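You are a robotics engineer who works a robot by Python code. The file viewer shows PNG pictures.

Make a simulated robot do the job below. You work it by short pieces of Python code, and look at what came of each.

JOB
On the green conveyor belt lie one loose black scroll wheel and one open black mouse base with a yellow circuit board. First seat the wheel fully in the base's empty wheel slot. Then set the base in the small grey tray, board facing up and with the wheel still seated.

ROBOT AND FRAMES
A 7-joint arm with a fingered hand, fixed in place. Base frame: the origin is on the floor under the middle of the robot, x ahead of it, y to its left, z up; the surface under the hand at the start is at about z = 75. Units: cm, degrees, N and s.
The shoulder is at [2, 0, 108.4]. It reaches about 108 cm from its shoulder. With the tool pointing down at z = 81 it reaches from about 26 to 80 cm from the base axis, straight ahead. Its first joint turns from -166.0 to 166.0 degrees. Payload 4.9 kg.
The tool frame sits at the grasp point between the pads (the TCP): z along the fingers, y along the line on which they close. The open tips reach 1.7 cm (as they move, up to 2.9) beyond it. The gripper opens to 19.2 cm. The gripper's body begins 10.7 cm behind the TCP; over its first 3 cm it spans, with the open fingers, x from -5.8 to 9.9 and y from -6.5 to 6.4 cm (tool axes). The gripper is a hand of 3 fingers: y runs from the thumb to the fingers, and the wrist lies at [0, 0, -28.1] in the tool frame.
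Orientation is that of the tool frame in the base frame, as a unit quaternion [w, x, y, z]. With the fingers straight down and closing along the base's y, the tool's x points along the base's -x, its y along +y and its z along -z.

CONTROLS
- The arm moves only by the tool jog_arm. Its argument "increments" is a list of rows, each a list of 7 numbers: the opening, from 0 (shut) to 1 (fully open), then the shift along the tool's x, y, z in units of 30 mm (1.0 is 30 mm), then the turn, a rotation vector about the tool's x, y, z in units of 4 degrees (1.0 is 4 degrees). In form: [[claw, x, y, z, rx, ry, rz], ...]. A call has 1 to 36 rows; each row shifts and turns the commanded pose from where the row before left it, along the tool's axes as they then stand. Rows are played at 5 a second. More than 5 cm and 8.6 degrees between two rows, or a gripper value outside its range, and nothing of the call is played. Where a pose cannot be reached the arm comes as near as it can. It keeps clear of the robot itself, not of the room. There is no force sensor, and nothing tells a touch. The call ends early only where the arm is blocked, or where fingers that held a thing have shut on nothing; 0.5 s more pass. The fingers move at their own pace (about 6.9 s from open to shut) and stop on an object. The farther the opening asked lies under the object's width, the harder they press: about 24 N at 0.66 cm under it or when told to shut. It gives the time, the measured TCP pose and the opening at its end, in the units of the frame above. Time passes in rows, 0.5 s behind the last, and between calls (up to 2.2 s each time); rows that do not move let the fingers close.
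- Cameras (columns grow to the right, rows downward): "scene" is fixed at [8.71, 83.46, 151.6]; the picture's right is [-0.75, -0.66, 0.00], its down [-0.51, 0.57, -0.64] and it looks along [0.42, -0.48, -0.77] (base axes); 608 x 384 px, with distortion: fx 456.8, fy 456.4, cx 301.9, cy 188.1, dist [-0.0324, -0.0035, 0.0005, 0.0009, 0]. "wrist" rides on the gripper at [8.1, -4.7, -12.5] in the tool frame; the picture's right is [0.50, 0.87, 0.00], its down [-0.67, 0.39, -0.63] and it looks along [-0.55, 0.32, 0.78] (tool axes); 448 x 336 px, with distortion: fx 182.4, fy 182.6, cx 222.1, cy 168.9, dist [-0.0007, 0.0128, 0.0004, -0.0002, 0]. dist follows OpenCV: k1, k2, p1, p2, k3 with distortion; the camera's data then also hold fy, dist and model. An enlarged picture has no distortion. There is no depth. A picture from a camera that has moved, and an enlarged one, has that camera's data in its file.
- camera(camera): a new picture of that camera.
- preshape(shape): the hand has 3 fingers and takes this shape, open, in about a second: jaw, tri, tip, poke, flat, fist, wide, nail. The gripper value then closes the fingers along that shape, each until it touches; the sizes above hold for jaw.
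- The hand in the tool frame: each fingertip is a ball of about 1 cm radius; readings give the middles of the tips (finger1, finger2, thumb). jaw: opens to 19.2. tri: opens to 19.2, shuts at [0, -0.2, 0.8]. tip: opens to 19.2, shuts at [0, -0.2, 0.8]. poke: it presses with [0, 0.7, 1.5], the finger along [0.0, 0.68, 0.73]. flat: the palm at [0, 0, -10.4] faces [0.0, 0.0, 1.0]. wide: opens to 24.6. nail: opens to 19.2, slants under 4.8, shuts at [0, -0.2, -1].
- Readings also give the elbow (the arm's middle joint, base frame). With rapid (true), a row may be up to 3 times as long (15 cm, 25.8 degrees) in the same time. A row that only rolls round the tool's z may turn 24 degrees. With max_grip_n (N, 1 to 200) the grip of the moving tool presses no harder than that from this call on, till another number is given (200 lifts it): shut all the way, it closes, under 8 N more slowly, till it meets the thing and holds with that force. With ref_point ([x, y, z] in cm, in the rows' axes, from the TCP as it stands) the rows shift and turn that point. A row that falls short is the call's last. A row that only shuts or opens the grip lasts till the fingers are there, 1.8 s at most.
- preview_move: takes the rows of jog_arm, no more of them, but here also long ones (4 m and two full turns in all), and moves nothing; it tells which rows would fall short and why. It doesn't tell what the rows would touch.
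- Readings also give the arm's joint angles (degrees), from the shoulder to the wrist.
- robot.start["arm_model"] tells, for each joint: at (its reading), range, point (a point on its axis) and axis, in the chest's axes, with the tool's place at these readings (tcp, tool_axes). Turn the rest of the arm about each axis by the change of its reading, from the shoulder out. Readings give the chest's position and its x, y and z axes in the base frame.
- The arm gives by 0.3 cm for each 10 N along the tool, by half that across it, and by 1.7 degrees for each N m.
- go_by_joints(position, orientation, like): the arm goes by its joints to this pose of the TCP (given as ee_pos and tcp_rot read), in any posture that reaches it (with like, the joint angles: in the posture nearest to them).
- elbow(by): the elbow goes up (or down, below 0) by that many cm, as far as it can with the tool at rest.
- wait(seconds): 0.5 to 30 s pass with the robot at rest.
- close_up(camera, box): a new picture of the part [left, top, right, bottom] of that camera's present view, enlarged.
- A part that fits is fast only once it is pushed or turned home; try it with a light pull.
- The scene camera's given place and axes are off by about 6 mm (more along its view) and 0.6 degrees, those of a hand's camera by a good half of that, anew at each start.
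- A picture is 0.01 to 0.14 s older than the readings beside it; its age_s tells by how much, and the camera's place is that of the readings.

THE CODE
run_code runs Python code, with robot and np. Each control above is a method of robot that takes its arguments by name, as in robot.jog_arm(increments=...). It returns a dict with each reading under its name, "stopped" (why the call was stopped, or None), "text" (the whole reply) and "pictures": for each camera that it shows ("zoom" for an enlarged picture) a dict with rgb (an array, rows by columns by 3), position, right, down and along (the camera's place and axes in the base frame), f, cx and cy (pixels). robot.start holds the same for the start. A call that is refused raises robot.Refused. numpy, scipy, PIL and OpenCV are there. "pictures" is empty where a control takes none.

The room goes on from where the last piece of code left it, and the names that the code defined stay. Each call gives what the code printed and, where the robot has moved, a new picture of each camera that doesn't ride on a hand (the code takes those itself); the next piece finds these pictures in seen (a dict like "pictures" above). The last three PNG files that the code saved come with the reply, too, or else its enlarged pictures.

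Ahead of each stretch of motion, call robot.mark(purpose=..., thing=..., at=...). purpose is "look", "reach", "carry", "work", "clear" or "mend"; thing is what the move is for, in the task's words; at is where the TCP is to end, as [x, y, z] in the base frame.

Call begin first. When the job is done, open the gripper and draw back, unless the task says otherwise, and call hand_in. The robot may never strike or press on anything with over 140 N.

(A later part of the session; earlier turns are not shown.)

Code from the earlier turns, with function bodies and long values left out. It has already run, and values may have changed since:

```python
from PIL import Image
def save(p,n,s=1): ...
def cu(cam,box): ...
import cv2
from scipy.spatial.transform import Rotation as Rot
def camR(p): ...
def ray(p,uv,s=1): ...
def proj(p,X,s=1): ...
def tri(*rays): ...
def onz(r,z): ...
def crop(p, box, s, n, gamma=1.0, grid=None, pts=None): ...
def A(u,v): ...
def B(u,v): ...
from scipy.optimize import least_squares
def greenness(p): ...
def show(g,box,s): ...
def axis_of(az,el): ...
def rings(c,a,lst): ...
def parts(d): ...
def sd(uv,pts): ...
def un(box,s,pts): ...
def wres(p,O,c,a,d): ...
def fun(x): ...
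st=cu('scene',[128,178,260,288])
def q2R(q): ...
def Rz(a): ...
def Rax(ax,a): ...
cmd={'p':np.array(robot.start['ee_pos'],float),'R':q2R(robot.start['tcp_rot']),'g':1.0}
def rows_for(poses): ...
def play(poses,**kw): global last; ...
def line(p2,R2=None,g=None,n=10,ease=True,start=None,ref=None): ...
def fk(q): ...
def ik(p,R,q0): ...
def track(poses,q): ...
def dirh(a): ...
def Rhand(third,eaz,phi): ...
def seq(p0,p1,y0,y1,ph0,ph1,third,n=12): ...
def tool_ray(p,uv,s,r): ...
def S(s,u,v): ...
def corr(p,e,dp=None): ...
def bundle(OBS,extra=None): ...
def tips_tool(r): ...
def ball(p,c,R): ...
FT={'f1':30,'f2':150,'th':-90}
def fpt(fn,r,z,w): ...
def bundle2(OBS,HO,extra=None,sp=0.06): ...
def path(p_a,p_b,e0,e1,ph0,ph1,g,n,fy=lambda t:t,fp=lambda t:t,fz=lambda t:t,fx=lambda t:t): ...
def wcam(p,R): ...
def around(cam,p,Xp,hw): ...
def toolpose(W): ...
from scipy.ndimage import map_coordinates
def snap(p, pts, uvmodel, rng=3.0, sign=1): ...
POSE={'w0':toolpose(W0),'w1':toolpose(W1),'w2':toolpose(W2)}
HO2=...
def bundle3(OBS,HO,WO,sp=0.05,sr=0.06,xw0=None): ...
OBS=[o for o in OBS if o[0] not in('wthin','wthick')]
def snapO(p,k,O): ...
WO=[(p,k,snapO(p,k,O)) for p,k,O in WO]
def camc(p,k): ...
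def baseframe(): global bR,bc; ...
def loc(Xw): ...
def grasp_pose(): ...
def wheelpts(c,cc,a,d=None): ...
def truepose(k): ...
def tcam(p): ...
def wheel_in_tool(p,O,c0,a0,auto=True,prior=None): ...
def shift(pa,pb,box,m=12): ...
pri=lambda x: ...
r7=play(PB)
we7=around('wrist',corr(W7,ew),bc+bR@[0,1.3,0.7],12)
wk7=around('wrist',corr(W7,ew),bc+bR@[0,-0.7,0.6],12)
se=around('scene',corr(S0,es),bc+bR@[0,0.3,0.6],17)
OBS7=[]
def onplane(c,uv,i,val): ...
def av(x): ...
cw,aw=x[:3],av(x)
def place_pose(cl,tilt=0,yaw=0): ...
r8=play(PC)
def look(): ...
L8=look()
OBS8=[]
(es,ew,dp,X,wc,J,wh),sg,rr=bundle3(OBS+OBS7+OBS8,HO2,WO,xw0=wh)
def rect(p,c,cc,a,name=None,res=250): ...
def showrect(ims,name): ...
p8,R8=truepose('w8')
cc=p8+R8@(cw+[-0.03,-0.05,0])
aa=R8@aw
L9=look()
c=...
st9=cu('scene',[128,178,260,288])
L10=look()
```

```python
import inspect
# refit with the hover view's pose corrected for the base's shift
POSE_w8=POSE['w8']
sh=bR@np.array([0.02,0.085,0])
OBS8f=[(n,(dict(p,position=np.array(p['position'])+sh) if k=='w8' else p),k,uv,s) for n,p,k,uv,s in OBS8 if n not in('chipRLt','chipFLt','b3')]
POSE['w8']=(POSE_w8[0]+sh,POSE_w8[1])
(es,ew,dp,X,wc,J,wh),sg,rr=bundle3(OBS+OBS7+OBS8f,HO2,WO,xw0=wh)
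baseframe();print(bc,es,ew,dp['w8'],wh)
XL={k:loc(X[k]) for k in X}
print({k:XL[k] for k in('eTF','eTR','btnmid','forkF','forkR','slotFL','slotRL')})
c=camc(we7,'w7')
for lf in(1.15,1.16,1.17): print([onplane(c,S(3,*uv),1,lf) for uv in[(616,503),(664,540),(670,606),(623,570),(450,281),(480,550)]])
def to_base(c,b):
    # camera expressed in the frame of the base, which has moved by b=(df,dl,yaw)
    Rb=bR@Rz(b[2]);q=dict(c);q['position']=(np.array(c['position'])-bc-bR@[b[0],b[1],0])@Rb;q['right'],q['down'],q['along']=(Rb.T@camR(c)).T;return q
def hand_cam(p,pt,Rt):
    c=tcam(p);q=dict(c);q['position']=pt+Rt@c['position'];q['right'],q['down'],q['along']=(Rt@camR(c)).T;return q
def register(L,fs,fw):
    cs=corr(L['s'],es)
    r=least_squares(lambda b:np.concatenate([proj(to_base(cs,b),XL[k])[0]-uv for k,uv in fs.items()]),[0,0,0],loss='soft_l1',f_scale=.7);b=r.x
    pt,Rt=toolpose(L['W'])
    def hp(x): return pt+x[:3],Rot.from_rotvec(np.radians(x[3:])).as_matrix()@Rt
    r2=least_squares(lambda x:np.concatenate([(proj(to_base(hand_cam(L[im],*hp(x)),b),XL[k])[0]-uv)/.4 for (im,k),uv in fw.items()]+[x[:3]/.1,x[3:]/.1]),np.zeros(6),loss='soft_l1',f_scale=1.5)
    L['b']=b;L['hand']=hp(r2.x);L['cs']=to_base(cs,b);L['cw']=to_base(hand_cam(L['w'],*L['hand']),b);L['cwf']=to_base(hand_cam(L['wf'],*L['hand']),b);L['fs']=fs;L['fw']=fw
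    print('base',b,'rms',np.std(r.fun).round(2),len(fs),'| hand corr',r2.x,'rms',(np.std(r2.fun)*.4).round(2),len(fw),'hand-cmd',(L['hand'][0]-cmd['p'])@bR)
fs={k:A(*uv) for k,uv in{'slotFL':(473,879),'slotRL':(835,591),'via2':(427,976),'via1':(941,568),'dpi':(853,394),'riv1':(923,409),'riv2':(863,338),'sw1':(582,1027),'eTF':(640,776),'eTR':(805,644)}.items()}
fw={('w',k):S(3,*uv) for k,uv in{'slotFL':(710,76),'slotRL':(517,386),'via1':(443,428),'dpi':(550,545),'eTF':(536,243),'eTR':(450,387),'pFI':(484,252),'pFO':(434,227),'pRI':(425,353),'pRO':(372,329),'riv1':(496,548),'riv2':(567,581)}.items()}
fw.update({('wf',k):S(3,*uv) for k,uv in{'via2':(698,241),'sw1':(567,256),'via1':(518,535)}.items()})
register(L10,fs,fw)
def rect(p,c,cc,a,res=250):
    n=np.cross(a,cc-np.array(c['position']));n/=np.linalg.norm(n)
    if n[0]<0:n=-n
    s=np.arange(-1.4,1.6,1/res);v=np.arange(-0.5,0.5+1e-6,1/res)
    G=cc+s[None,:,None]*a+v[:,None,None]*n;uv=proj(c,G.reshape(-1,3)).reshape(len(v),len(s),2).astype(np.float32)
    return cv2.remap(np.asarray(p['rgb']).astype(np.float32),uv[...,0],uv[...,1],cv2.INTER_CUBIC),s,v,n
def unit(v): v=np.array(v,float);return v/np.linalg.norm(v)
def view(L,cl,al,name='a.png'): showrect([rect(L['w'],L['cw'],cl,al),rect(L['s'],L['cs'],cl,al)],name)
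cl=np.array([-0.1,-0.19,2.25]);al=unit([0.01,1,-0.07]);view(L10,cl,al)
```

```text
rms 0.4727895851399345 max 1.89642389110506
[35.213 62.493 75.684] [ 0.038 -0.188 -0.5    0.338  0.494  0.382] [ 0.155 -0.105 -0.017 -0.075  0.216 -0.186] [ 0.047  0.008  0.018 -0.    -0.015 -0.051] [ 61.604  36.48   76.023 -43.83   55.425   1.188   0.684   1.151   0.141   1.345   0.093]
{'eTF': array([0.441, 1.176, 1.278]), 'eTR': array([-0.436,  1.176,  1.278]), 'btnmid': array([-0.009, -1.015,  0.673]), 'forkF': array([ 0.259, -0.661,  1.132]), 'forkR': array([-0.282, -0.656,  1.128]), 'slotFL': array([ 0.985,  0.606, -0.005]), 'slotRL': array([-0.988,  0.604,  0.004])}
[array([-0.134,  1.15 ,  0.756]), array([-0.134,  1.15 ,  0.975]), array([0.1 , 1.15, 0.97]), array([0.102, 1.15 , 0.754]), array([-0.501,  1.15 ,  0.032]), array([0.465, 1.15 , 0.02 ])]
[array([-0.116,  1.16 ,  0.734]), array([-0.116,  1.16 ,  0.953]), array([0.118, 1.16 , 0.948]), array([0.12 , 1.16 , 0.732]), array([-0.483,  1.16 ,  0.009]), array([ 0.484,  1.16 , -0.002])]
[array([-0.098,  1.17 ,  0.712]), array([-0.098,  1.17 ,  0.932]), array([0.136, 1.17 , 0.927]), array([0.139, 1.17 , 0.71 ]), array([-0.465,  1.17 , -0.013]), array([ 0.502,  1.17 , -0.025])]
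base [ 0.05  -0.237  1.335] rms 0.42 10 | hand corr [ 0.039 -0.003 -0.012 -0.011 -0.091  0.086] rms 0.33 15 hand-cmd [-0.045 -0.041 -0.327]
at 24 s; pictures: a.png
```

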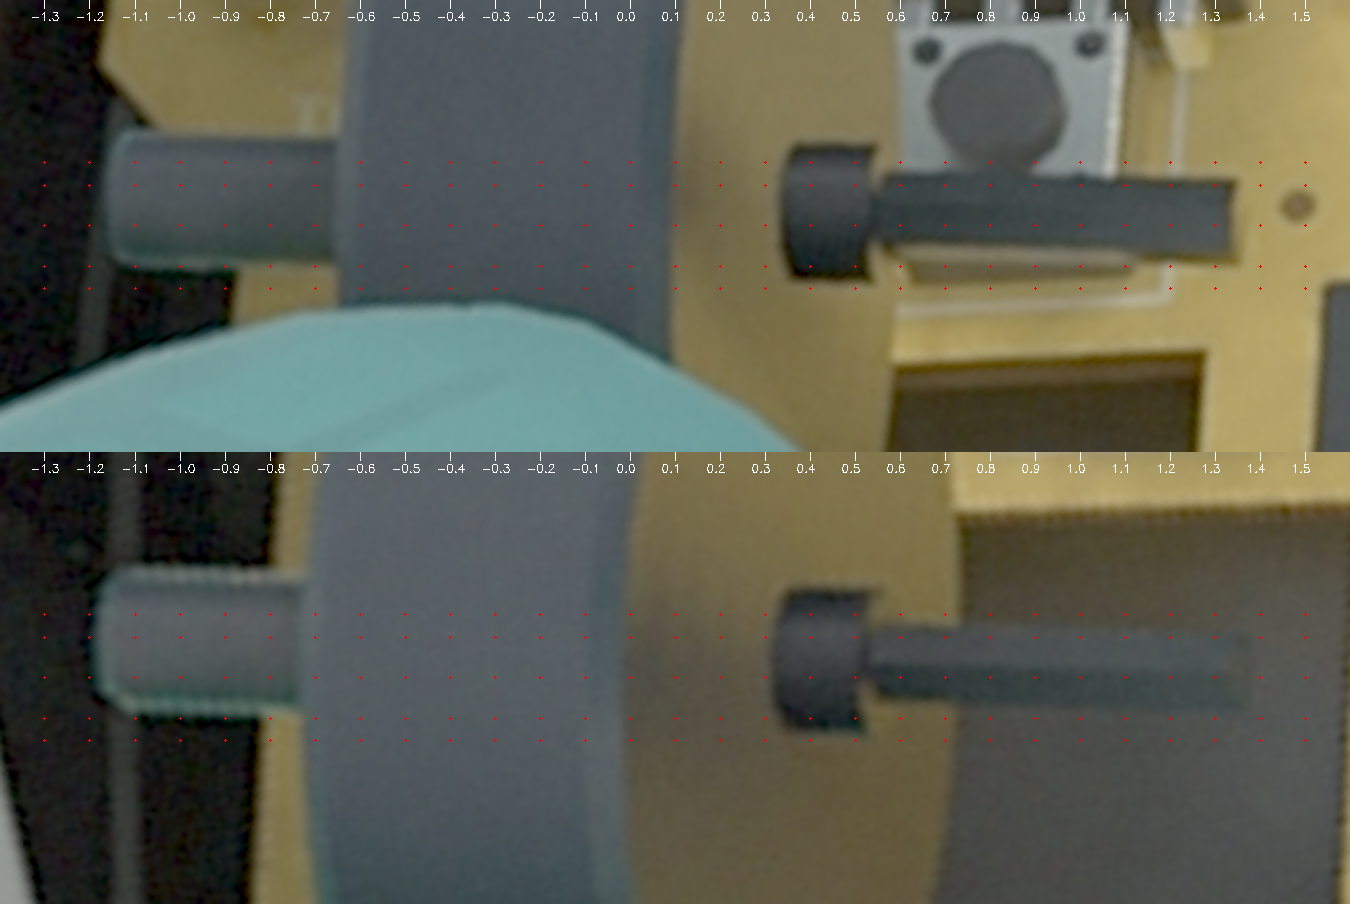

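```python
WR,WH=1.188,0.345
def samples(c,cl,al,rad):
    d=unit(np.array(c['position'])-cl);n=unit(np.cross(al,d));n=n if n[0]>0 else -n;u=np.cross(n,al);u=u if u@d>0 else -u
    P=[];Nn=[];T=[]
    def ring(tag,s,r,angs):
        for t in np.radians(angs):
            e=np.cos(t)*u+np.sin(t)*n;P.append(cl+s*al+r*e);Nn.append(-np.sin(t)*u+np.cos(t)*n);T.append(tag)
    def sides(tag,ss,r):
        for s in ss:
            for sg_ in(-1,1): P.append(cl+s*al+sg_*r*n);Nn.append(al);T.append(tag)
    ring('faceN',WH,WR-0.06+rad[3],np.arange(-84,85,7));ring('faceF',WH,WR-0.05+rad[3],[a for a in np.arange(96,265,7) if abs(a-180)>12])
    ring('back',-WH+0.03+rad[4],WR-0.012,[a for a in np.arange(-63,64,7) if abs(a)>10])
    sides('collar',[.37,.40,.43,.46],0.15+rad[0]);ring('cbase',WH,0.15+rad[0],[-40,-20,0,20,40])
    sides('thin',np.arange(.62,1.28,.05),0.088+rad[1]);sides('thick',np.arange(-1.06,-.84,.04),0.155+rad[2])
    P=np.array(P);uv=proj(c,P);tg=proj(c,P+0.01*np.array(Nn))-uv;tg/=np.linalg.norm(tg,axis=1)[:,None]
    return P,uv,np.c_[-tg[:,1],tg[:,0]],np.array(T)
def hidden(L,c,P):
    o=np.array(c['position']);D=o-P;D/=np.linalg.norm(D,axis=1)[:,None];h=np.zeros(len(P),bool)
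    b=L['b'];Rb=bR@Rz(b[2]);tb=lambda x:(L['hand'][0]+L['hand'][1]@x-bc-bR@[b[0],b[1],0])@Rb
    for fn in FT:
        r=L.get('r',2.1)
        for t in np.linspace(0,1,5):
            q=tb(fpt(fn,r+2.05*t,0.8-1.7*t,0));w=q-P;k=np.clip((w*D).sum(1),0,None);h|=np.linalg.norm(w-k[:,None]*D,axis=1)<1.1
    for t in np.arange(0,2,.02):
        Q=P+t*D;h|=(abs(Q[:,0])<.52)&(Q[:,1]>1.12)&(Q[:,1]<1.75)&(Q[:,2]<1.31)
        h|=(abs(Q[:,2]+.05)<.08)&((abs(Q[:,0])>.94)|(abs(Q[:,1])>.56))
    return h
def edges(p,uv,nr,rng):
    im=cv2.GaussianBlur(np.asarray(p['rgb']).astype(np.float32),(0,0),0.7);s=np.arange(-rng-2,rng+2.01,.2);tg=np.c_[nr[:,1],-nr[:,0]]
    G=uv[:,None,None]+s[None,:,None,None]*nr[:,None,None]+np.array([-1.5,-.5,.5,1.5])[None,None,:,None]*tg[:,None,None]
    pr=np.stack([map_coordinates(im[...,k],[G[...,1],G[...,0]],order=3).mean(2) for k in range(3)],-1)
    d=np.linalg.norm(np.gradient(pr,.2,axis=1),axis=2);i=(d*np.exp(-.5*(s/rng)**2)*(abs(s)<=rng)).argmax(1);m=d[np.arange(len(d)),i]
    w=np.clip(d-.6*m[:,None],0,None)*(abs(s[None]-s[i][:,None])<1.6);o=(w@s)/w.sum(1)
    return uv+o[:,None]*nr,m
def fitwheel(L,cl,al,rngs=(5,3,2,2),name='b.png',views=('w','s')):
    V=[(L[k],L['c'+k]) for k in views];x=np.r_[cl,al[0]/al[1],al[2]/al[1],np.zeros(5*len(V))];ax_=lambda x:unit([x[3],1,x[4]])
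    for rng in rngs:
        E=[]
        for j,(p,c) in enumerate(V):
            P,uv,nr,T=samples(c,x[:3],ax_(x),x[5+5*j:10+5*j]);e,m=edges(p,uv,nr,rng);E.append((e,(m>2.0)&~hidden(L,c,P)))
        def f(x):
            r=[x[5:]/0.012]
            for j,(p,c) in enumerate(V):
                P,uv,nr,T=samples(c,x[:3],ax_(x),x[5+5*j:10+5*j]);r.append((((uv-E[j][0])*nr).sum(1))[E[j][1]]/.5)
            return np.concatenate(r)
        r=least_squares(f,x,loss='cauchy',f_scale=1 if rng<3 else 3);x=r.x
    cl,al=x[:3],ax_(x);L['cl'],L['al']=cl,al
    print('centre',cl,'yaw,tilt',np.degrees([-al[0],al[2]]),'tip',cl+1.345*al,'at button',cl+al*(-0.95-cl[1])/al[1],'med',np.median(abs(r.fun)).round(2),'sd',np.sqrt(np.diag(np.linalg.inv(r.jac.T@r.jac)))[:5],'nuis',x[5:])
    b=L['b'];Rb=bR@Rz(b[2]);L['ct']=L['hand'][1].T@(bc+bR@[b[0],b[1],0]+Rb@cl-L['hand'][0]);L['at']=L['hand'][1].T@Rb@al;print('in tool',L['ct'],L['at'])
    ims=[]
    for j,(p,c) in enumerate(V):
        P,uv,nr,T=samples(c,cl,al,x[5+5*j:10+5*j]);u,v=proj(c,cl)[0].astype(int);u=int(np.clip(u,112,p['rgb'].shape[1]-112));v=int(np.clip(v,112,p['rgb'].shape[0]-112))
        crop(p,[u-112,v-112,u+112,v+112],3,name,0.55,pts=[(uv[E[j][1]],(255,0,0))]);ims.append(np.array(Image.open(name)))
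    Image.fromarray(np.hstack(ims)).save(name);return cl,al
cl,al=fitwheel(L10,cl+[-0.04,0.03,0],unit([0.03,1,-0.07]));view(L10,cl,al)
```

```text
centre [-0.157 -0.183  2.232] yaw,tilt [-2.465 -3.333] tip [-0.099  1.159  2.154] at button [-0.19  -0.95   2.277] med 0.29 sd [0.002 0.002 0.006 0.001 0.002] nuis [ 0.005  0.007 -0.014 -0.001 -0.023  0.011  0.001  0.007 -0.004 -0.03 ]
in tool [-0.005  1.201  1.538] [ 0.004 -0.993  0.12 ]
at 24 s; pictures: b.png, a.png
```

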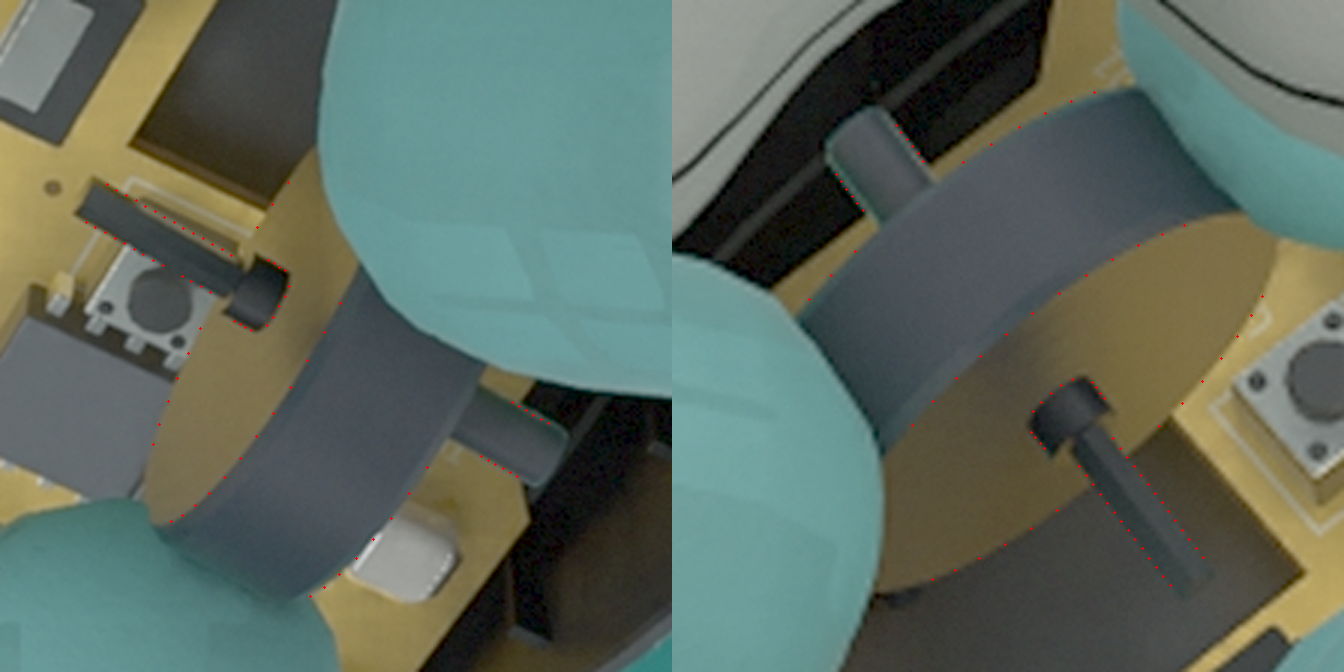

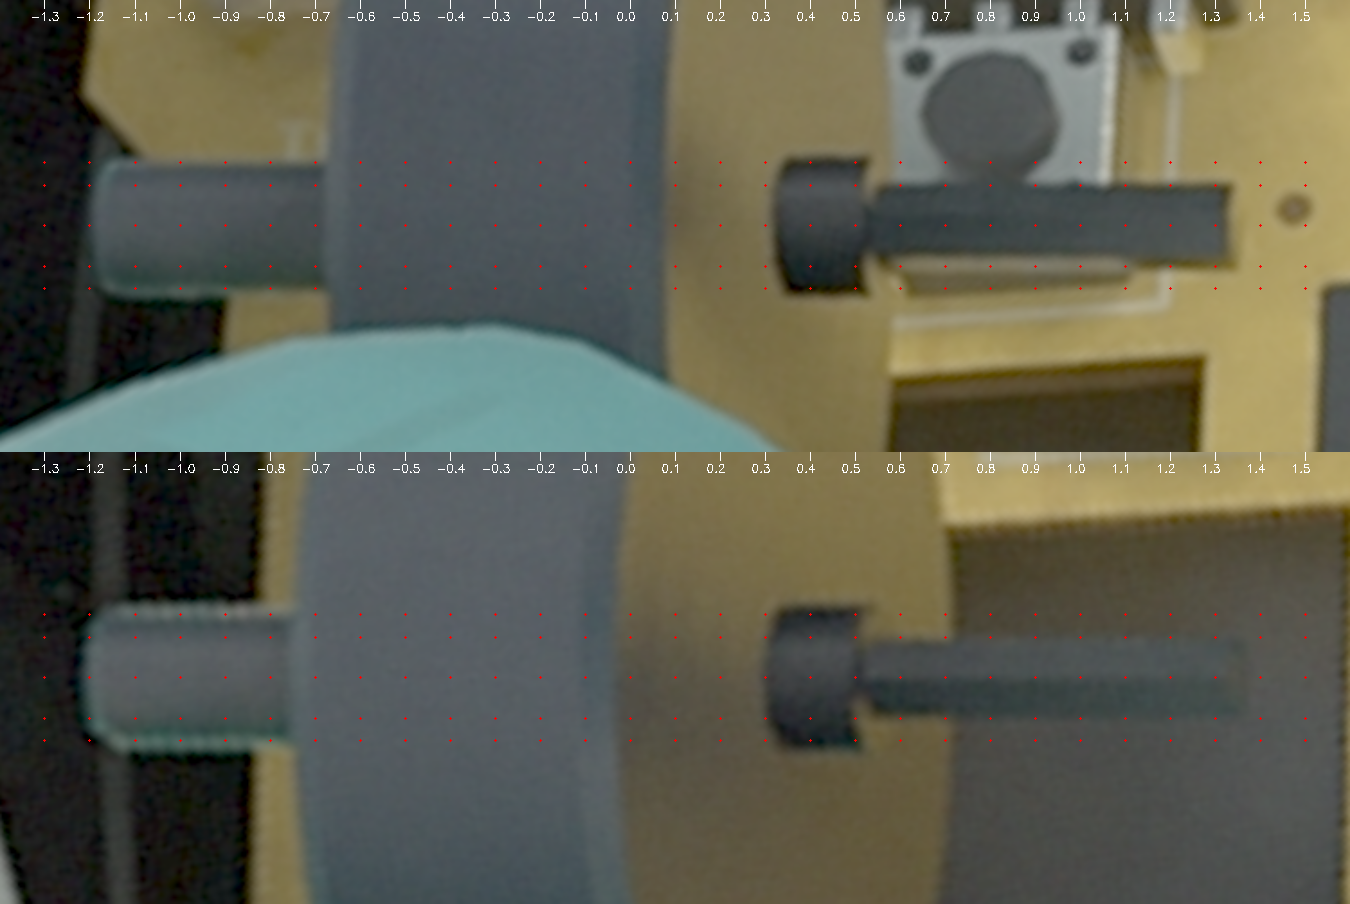

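```python
def target(L,cl2,yaw=0,tilt=0):
    b=L['b'];Rb=bR@Rz(b[2]);ob=bc+bR@[b[0],b[1],0]
    a2=Rb@Rz(yaw)@Rax([1,0,0],tilt)@[0,1,0];a1=Rb@L['al']
    dR=Rot.from_rotvec(np.cross(a1,a2)).as_matrix()
    p2=ob+Rb@np.array(cl2)-dR@L['hand'][1]@L['ct']
    return L['cmd'][0]+p2-L['hand'][0],dR@L['cmd'][1]
L10['cmd']=(cmd['p'].copy(),cmd['R'].copy())
def gray(p): return cv2.GaussianBlur(cv2.cvtColor(np.asarray(p['rgb']).astype(np.uint8),cv2.COLOR_RGB2GRAY).astype(np.float32),(0,0),0.6)
def find(ga,uva,gb,uvb,sc=1,h=8,m=14):
    g=np.arange(-h,h+1)/sc;T=map_coordinates(ga,np.meshgrid(uva[1]+g,uva[0]+g,indexing='ij'),order=3).astype(np.float32)
    u,v=np.round(uvb).astype(int)
    if min(u,v)<h+m or u>gb.shape[1]-h-m-1 or v>gb.shape[0]-h-m-1: return uvb,0
    res=cv2.matchTemplate(gb[v-h-m:v+h+m+1,u-h-m:u+h+m+1],T,cv2.TM_CCOEFF_NORMED)
    y,x=np.unravel_index(res[1:-1,1:-1].argmax(),(2*m-1,2*m-1));y+=1;x+=1;q=lambda a,b,c:0.5*(a-c)/(a-2*b+c)
    return np.array([u+x-m+q(*res[y,x-1:x+2]),v+y-m+q(*res[y-1:y+2,x])]),res[y,x]
def autoreg(L,Lp,ref=None):
    ref=ref or L10
    cs=to_base(corr(L['s'],es),Lp['b']);fs={};fw={}
    def good(c):
        c={k:v for k,v in c.items() if v[1]>0.85};d=np.median([v[0]-v[2] for v in c.values()],0);return {k:v[0] for k,v in c.items() if np.linalg.norm(v[0]-v[2]-d)<4}
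    ga,gb=gray(ref['s']),gray(L['s'])
    fs=good({k:(*find(ga,uv,gb,proj(cs,XL[k])[0],m=20),proj(cs,XL[k])[0]) for k,uv in ref['fs'].items()})
    b=least_squares(lambda b:np.concatenate([proj(to_base(corr(L['s'],es),b),XL[k])[0]-uv for k,uv in fs.items()]),Lp['b']).x
    for im in('w','wf'):
        c=to_base(hand_cam(L[im],*toolpose(L['W'])),b);ga,gb=gray(ref[im]),gray(L[im]);sc=np.linalg.norm(ref['cw']['position'])/np.linalg.norm(c['position'])
        fw.update(good({(i,k):(*find(ga,uv,gb,proj(c,XL[k])[0],sc,h=8 if k!='sw1' else 13),proj(c,XL[k])[0]) for (i,k),uv in ref['fw'].items() if i==im}))
    register(L,fs,fw)
def measure(Lp,**kw):
    import io,contextlib
    with contextlib.redirect_stdout(io.StringIO()): L=look()
    L['cmd']=(cmd['p'].copy(),cmd['R'].copy());autoreg(L,Lp)
    b=L['b'];Rb=bR@Rz(b[2]);ob=bc+bR@[b[0],b[1],0]
    cl,al=fitwheel(L,(L['hand'][0]+L['hand'][1]@Lp['ct']-ob)@Rb,(L['hand'][1]@Lp['at'])@Rb,**kw);view(L,cl,al)
    crop(L['w'],[0,0,448,333],2,'c.png',0.6);a=np.array(Image.open('c.png'));crop(L['s'],[150,25,470,358],2,'c.png',0.55);Image.fromarray(np.hstack([a,np.array(Image.open('c.png'))])).save('c.png')
    return L
robot.mark(purpose='carry',thing='scroll wheel',at=[float(v) for v in target(L10,[0,-0.22,0.84])[0]])
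s1=line(*target(L10,[0,-0.08,2.22]),None,3);s2=line(*target(L10,[0,-0.10,1.6]),None,4,start=s1[-1])
r11=play(s1+s2)
L11=measure(L10)
```

```text
clock: 25.2
ee_pos: [34.35, 62.76, 78.92]
tcp_rot: [-0.047, 0.753, 0.656, -0.042]
finger_gap: 2.21
shape: jaw
fingertips: [[1.81, 1.1, 0.78], [-1.78, 1.03, 0.72], [0.0, -2.01, 0.86]]
joint angles: [-65.6, 54.4, 10.3, 52.4, 7.3, 65.3, 70.3]
elbow: [15.52, 29.82, 123.11]
joints allow a turn about the tool's z of: [100.0, -240.0]
chest position: [0.17, -0.05, 108.51]
chest axes: [[1.0, 0.0004, -0.001], [-0.0004, 1.0, 0.0009], [0.001, -0.0009, 1.0]]
stopped None err [-0.173  0.073 -0.362] [-0.004  0.161  0.136]
base [ 0.068 -0.287  1.674] rms 0.46 7 | hand corr [ 0.011  0.089 -0.049  0.016 -0.044 -0.009] rms 0.6 7 hand-cmd [-0.051  0.124 -0.412]
centre [-0.006  0.164  1.501] yaw,tilt [-0.552  2.723] tip [0.007 1.508 1.565] at button [-0.017 -0.95   1.448] med 0.37 sd [0.002 0.003 0.006 0.002 0.003] nuis [ 0.004  0.005 -0.013 -0.007 -0.016  0.01   0.002 -0.015 -0.002 -0.029]
in tool [0.011 1.163 1.551] [ 0.008 -0.997  0.078]
at 25 s; pictures: scene, b.png, a.png, c.png
```

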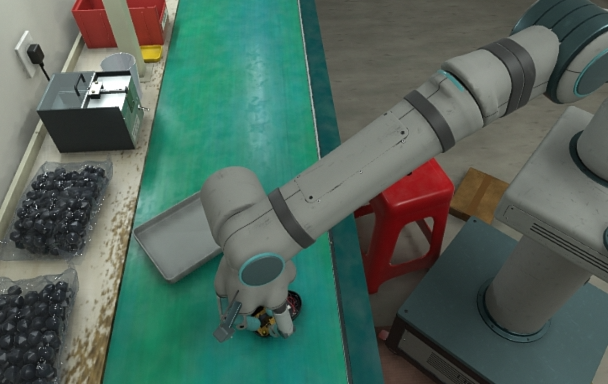

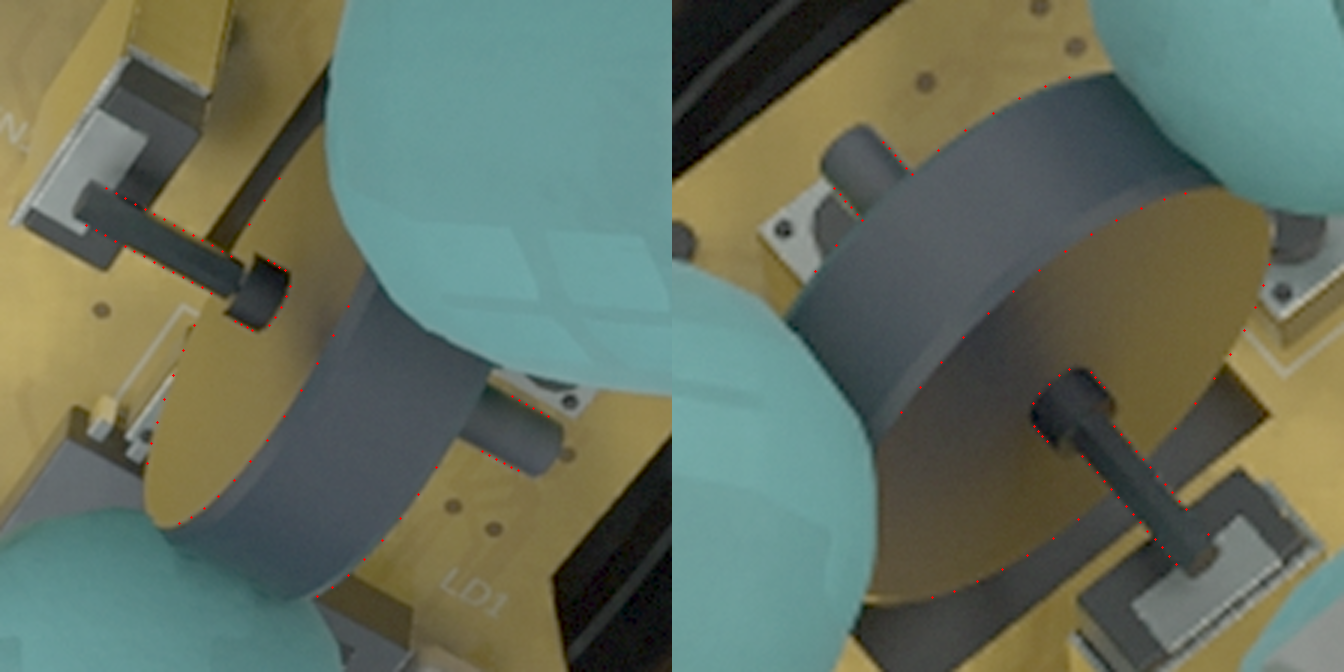

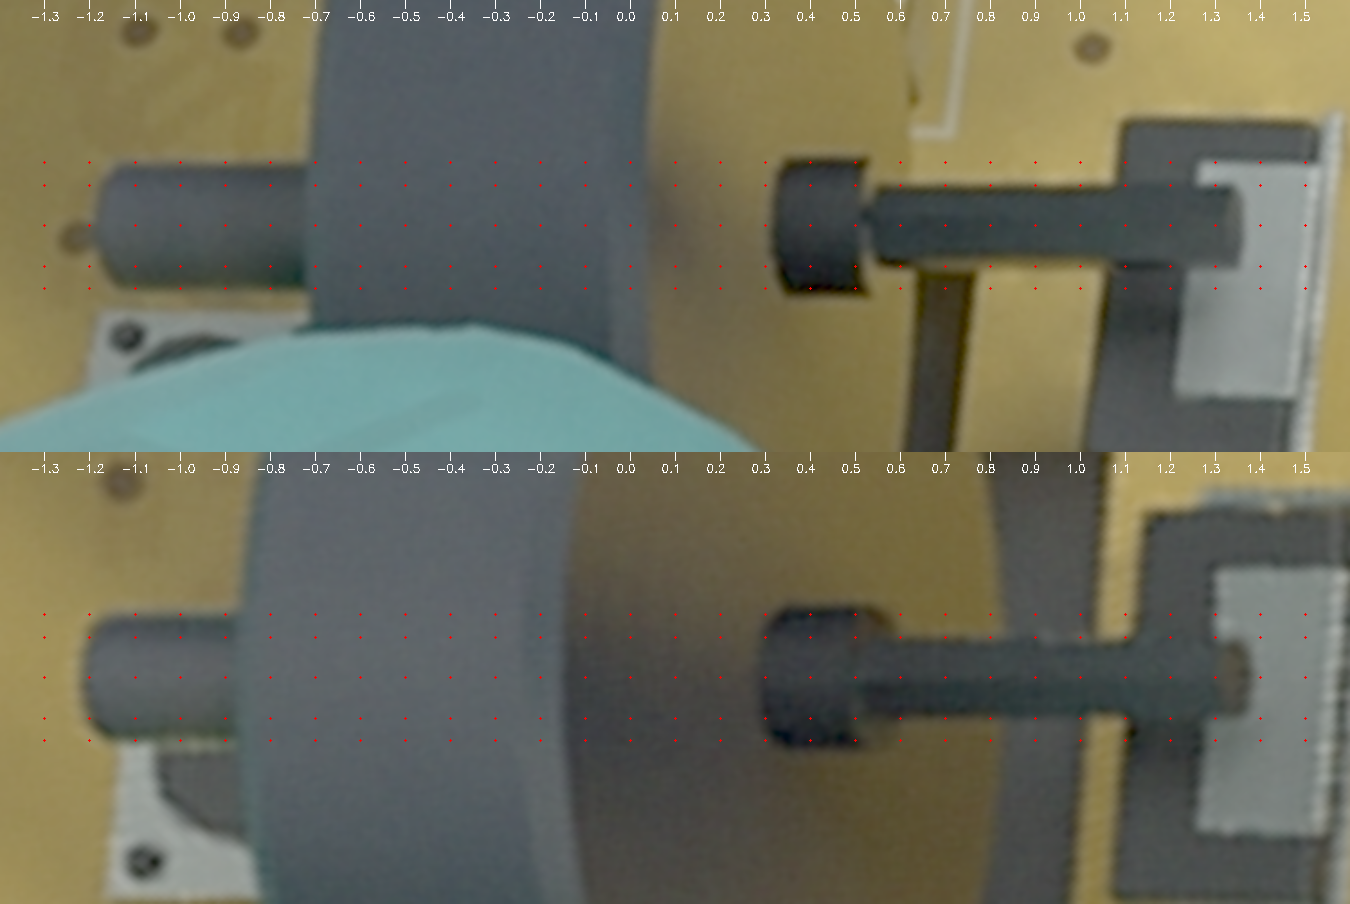

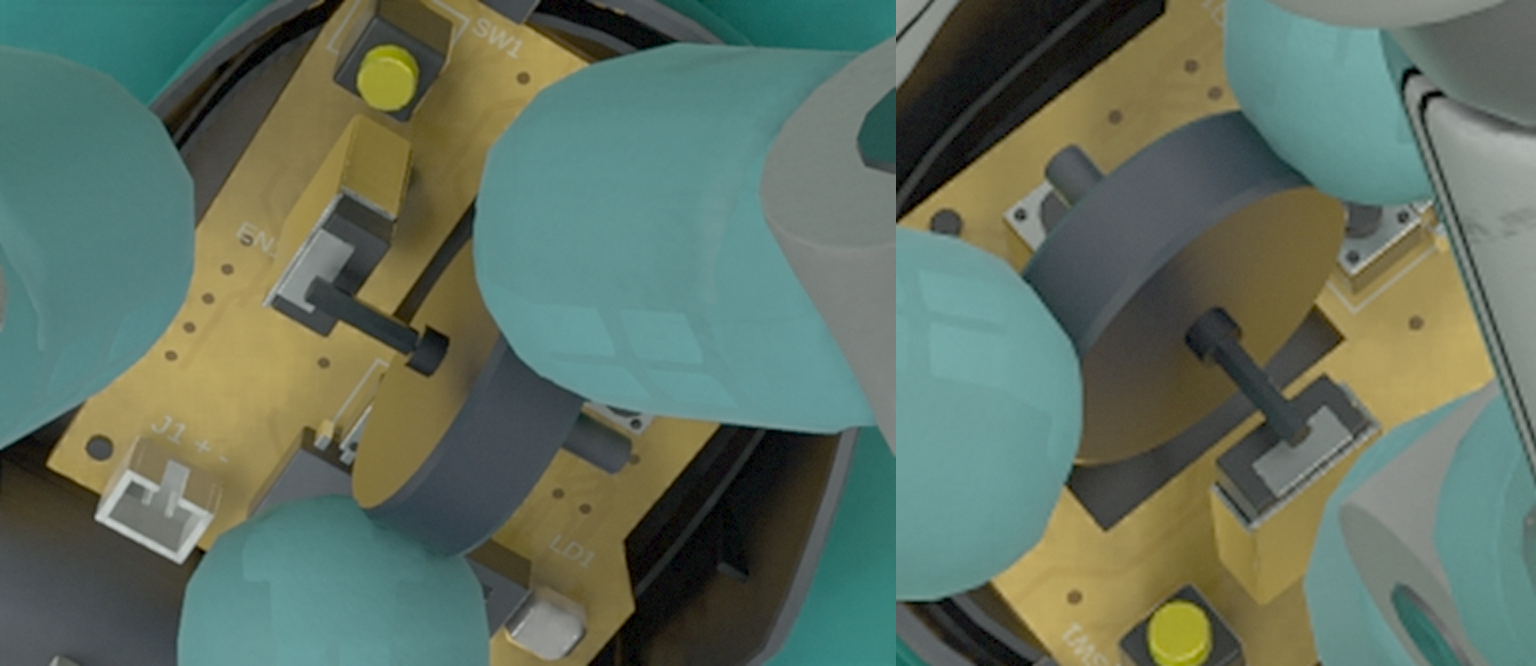

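```python
XL['via9']=(XL['via6']+XL['via7'])/2;XL['via10']=XL['via7']+(XL['via7']-XL['via6'])/2
def blob(p,c,Xl,rad):
    # centre of a dark round mark on the board, found in the board's plane
    g=np.asarray(p['rgb']).astype(np.float32)[...,0];q=np.array(Xl,float);t=np.linspace(-1,1,31)*rad*2.1;U,V=np.meshgrid(t,t);Rr=np.hypot(U,V)
    for it in range(4):
        uv=proj(c,q+np.c_[U.ravel(),V.ravel(),0*U.ravel()])
        if uv.min()<1 or uv[:,0].max()>g.shape[1]-2 or uv[:,1].max()>g.shape[0]-2: return None
        I=map_coordinates(g,uv.T[::-1],order=1).reshape(U.shape);rg=I[(Rr>rad*1.6)&(Rr<rad*2.1)];bg=np.median(rg)
        w=np.clip(bg-I-0.3*(bg-I[Rr<rad*1.6].min()),0,None)*(Rr<rad*1.7)
        if w.sum()<=0: return None
        q[:2]+=[(w*U).sum()/w.sum(),(w*V).sum()/w.sum()]
    if bg<50 or rg.std()>0.1*bg or bg-I[Rr<rad*.5].mean()<0.2*bg or np.linalg.norm(q-Xl)>0.05: return None
    return proj(c,q)[0]
_autoreg=autoreg
def autoreg(L,Lp,ref=None):
    import io,contextlib
    with contextlib.redirect_stdout(io.StringIO()): _autoreg(L,Lp,ref or Lp)
    fs={k:v for k,v in L['fs'].items() if not k.startswith(('via','hole'))};fw={k:v for k,v in L['fw'].items() if not k[1].startswith(('via','hole'))}
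    for k in XL:
        if k.startswith(('via','hole')):
            rad=0.045 if k[0]=='v' else 0.09
            u=blob(L['s'],L['cs'],XL[k],rad)
            if u is not None: fs[k]=u
            for im in('w','wf'):
                u=blob(L[im],L['c'+im],XL[k],rad)
                if u is not None: fw[(im,k)]=u
    register(L,fs,fw)
L12=measure(L11)
def resid(L):
    print({k:tuple((proj(L['cs'],XL[k])[0]-uv).round(1).tolist()) for k,uv in L['fs'].items()});print({k:tuple((proj(L['c'+im],XL[k])[0]-uv).round(1).tolist()) for (im,k),uv in L['fw'].items() if im=='w'})
resid(L12)
```

```text
base [ 0.069 -0.29   1.704] rms 0.42 10 | hand corr [-0.     0.122  0.003  0.036 -0.232  0.069] rms 0.46 24 hand-cmd [-0.008  0.141 -0.342]
centre [-0.004  0.177  1.543] yaw,tilt [-0.724  2.722] tip [0.013 1.52  1.607] at button [-0.019 -0.95   1.489] med 0.3 sd [0.003 0.002 0.006 0.001 0.002] nuis [ 0.006  0.007 -0.013  0.002 -0.026  0.011 -0.001 -0.016  0.001 -0.028]
in tool [-0.033  1.168  1.582] [ 0.012 -0.997  0.075]
{'slotFL': (0.5, 0.6), 'slotRL': (0.2, -0.2), 'riv1': (0.3, -0.7), 'eTF': (-0.4, -1.0), 'eTR': (-0.6, -0.4), 'via1': (-0.1, 0.2), 'via2': (-0.2, 0.1), 'via3': (0.1, 0.2), 'via4': (0.1, 0.4), 'via5': (0.1, 0.4)}
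{'eTF': (-0.6, 1.5), 'eTR': (-0.9, -0.4), 'pFI': (0.8, 1.1), 'pFO': (-1.3, -0.8), 'pRO': (0.1, -0.9), 'hole2': (0.2, 0.1), 'via1': (-0.0, -0.1), 'via2': (0.3, -0.3), 'via4': (0.0, -0.1), 'via5': (0.0, 0.0), 'via6': (0.2, -0.4), 'via7': (-0.0, -0.0), 'via9': (0.1, -0.2), 'via10': (-0.2, 0.2)}
at 25 s; pictures: b.png, a.png, c.png
```

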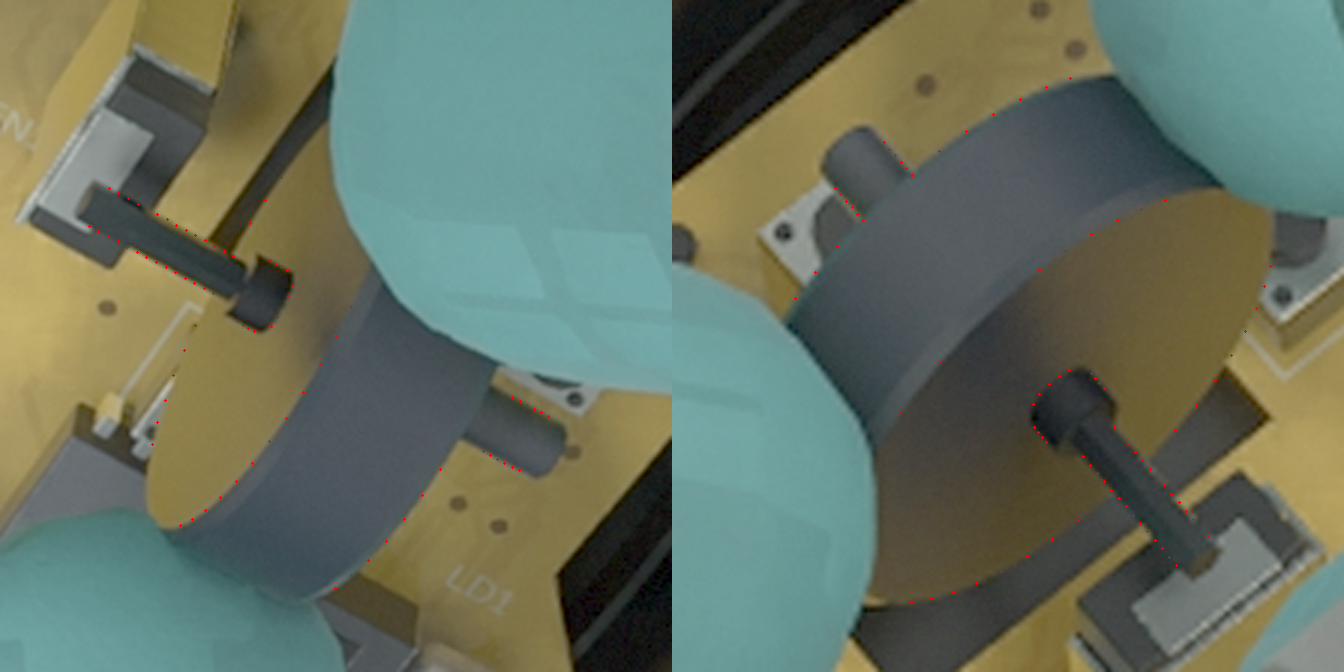

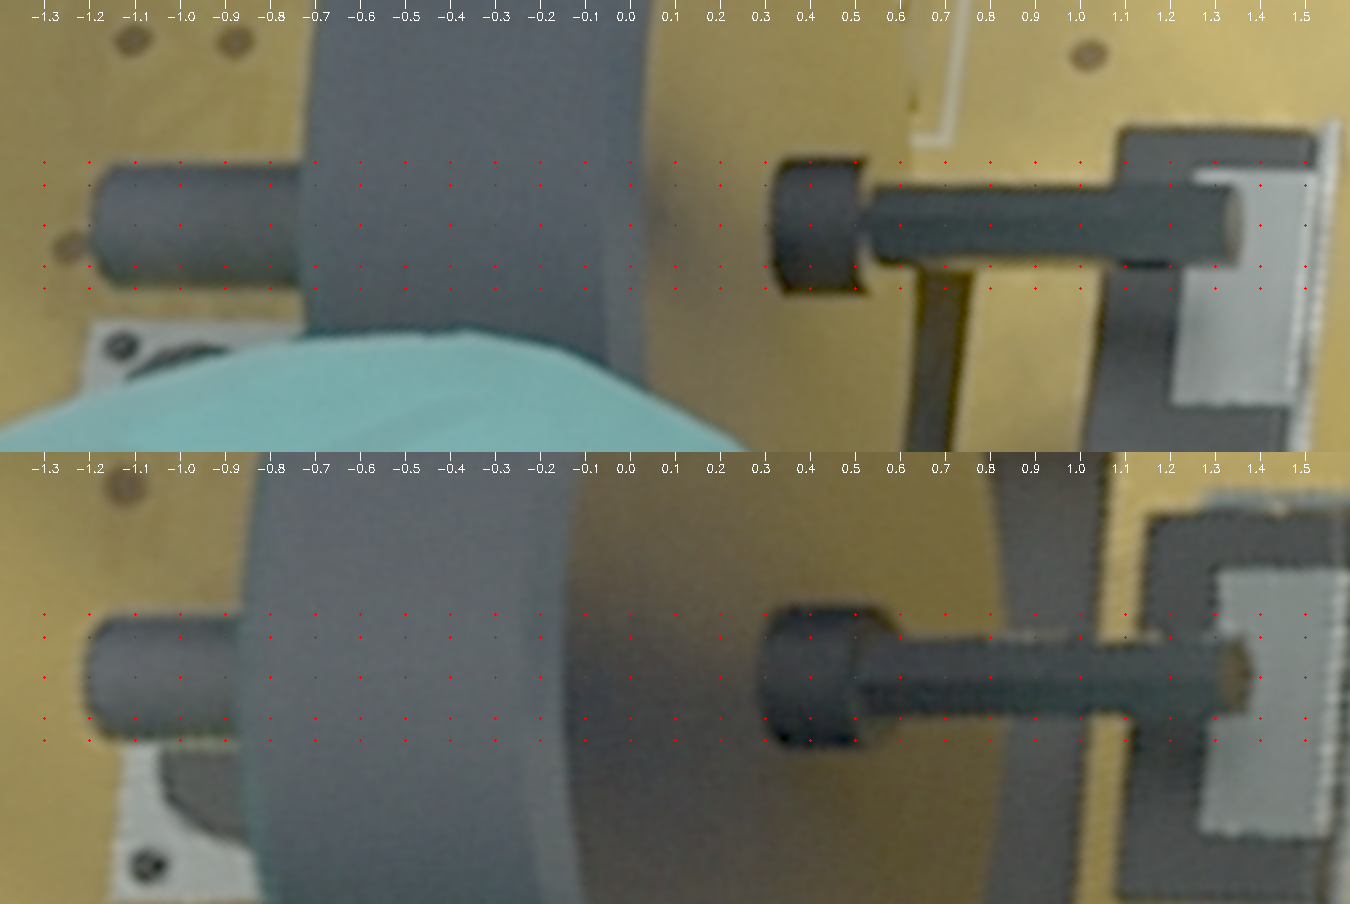

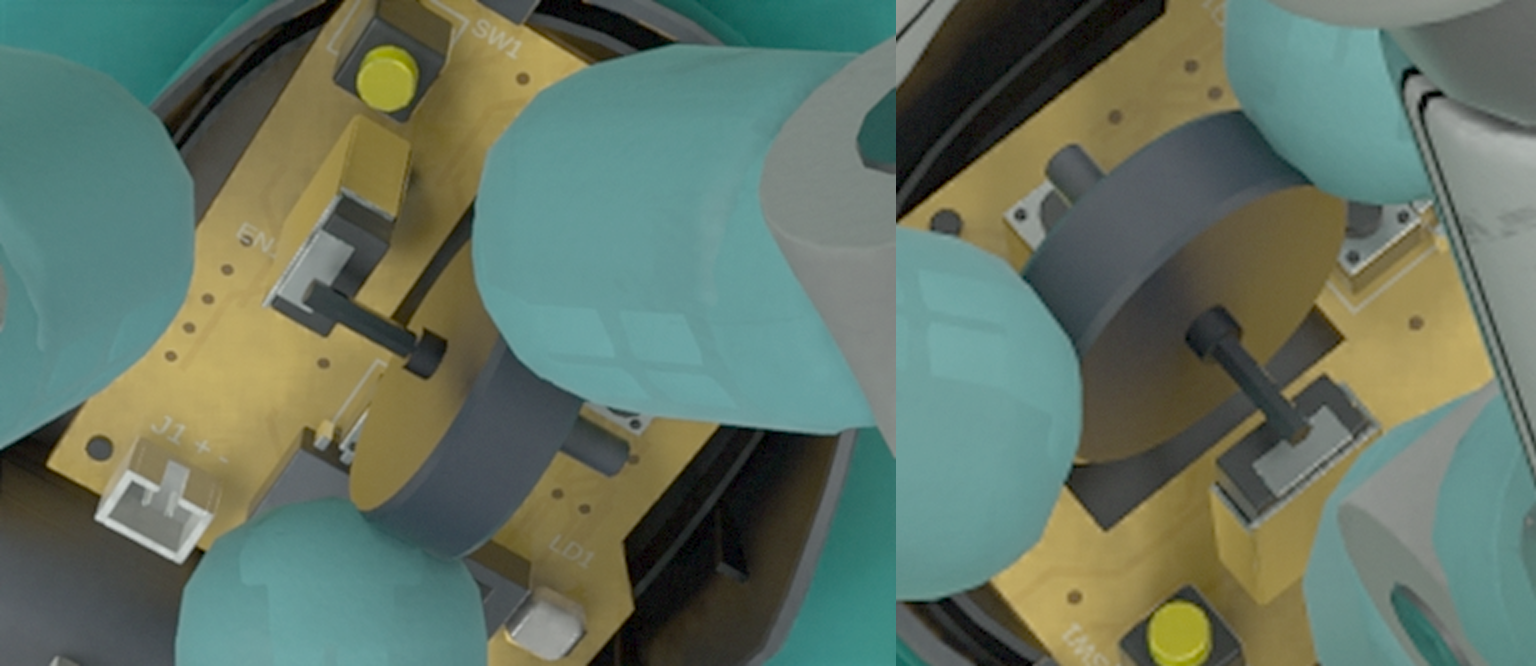

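```python
r13=play(line(*target(L12,[0,-0.20,1.48],tilt=0.3),None,5))
L13=measure(L12)
```

```text
clock: 26.6
ee_pos: [34.82, 62.7, 78.92]
tcp_rot: [-0.03, 0.751, 0.659, -0.026]
finger_gap: 2.1
shape: jaw
fingertips: [[1.82, 1.12, 0.82], [-1.82, 1.07, 0.75], [0.0, -2.01, 0.86]]
joint angles: [-66.3, 53.4, 11.0, 53.6, 4.7, 63.4, 71.5]
elbow: [15.15, 29.83, 123.37]
joints allow a turn about the tool's z of: [100.0, -240.0]
chest position: [0.17, -0.05, 108.51]
chest axes: [[1.0, 0.0004, -0.001], [-0.0004, 1.0, 0.0009], [0.001, -0.0009, 1.0]]
stopped None err [-0.004  0.062 -0.257] [ 0.081 -0.101 -0.182]
base [ 0.074 -0.325  1.374] rms 0.42 7 | hand corr [-0.059  0.108 -0.015  0.07  -0.094 -0.03 ] rms 0.54 10 hand-cmd [ 0.035  0.091 -0.339]
centre [ 0.003 -0.246  1.378] yaw,tilt [0.879 0.699] tip [-0.018  1.098  1.394] at button [ 0.014 -0.95   1.369] med 0.43 sd [0.002 0.003 0.006 0.001 0.003] nuis [ 0.005  0.011 -0.014 -0.003 -0.022  0.012 -0.002 -0.013  0.003 -0.031]
in tool [-0.066  1.206  1.685] [-0.002 -0.998  0.067]
at 27 s; pictures: scene, b.png, a.png, c.png
```

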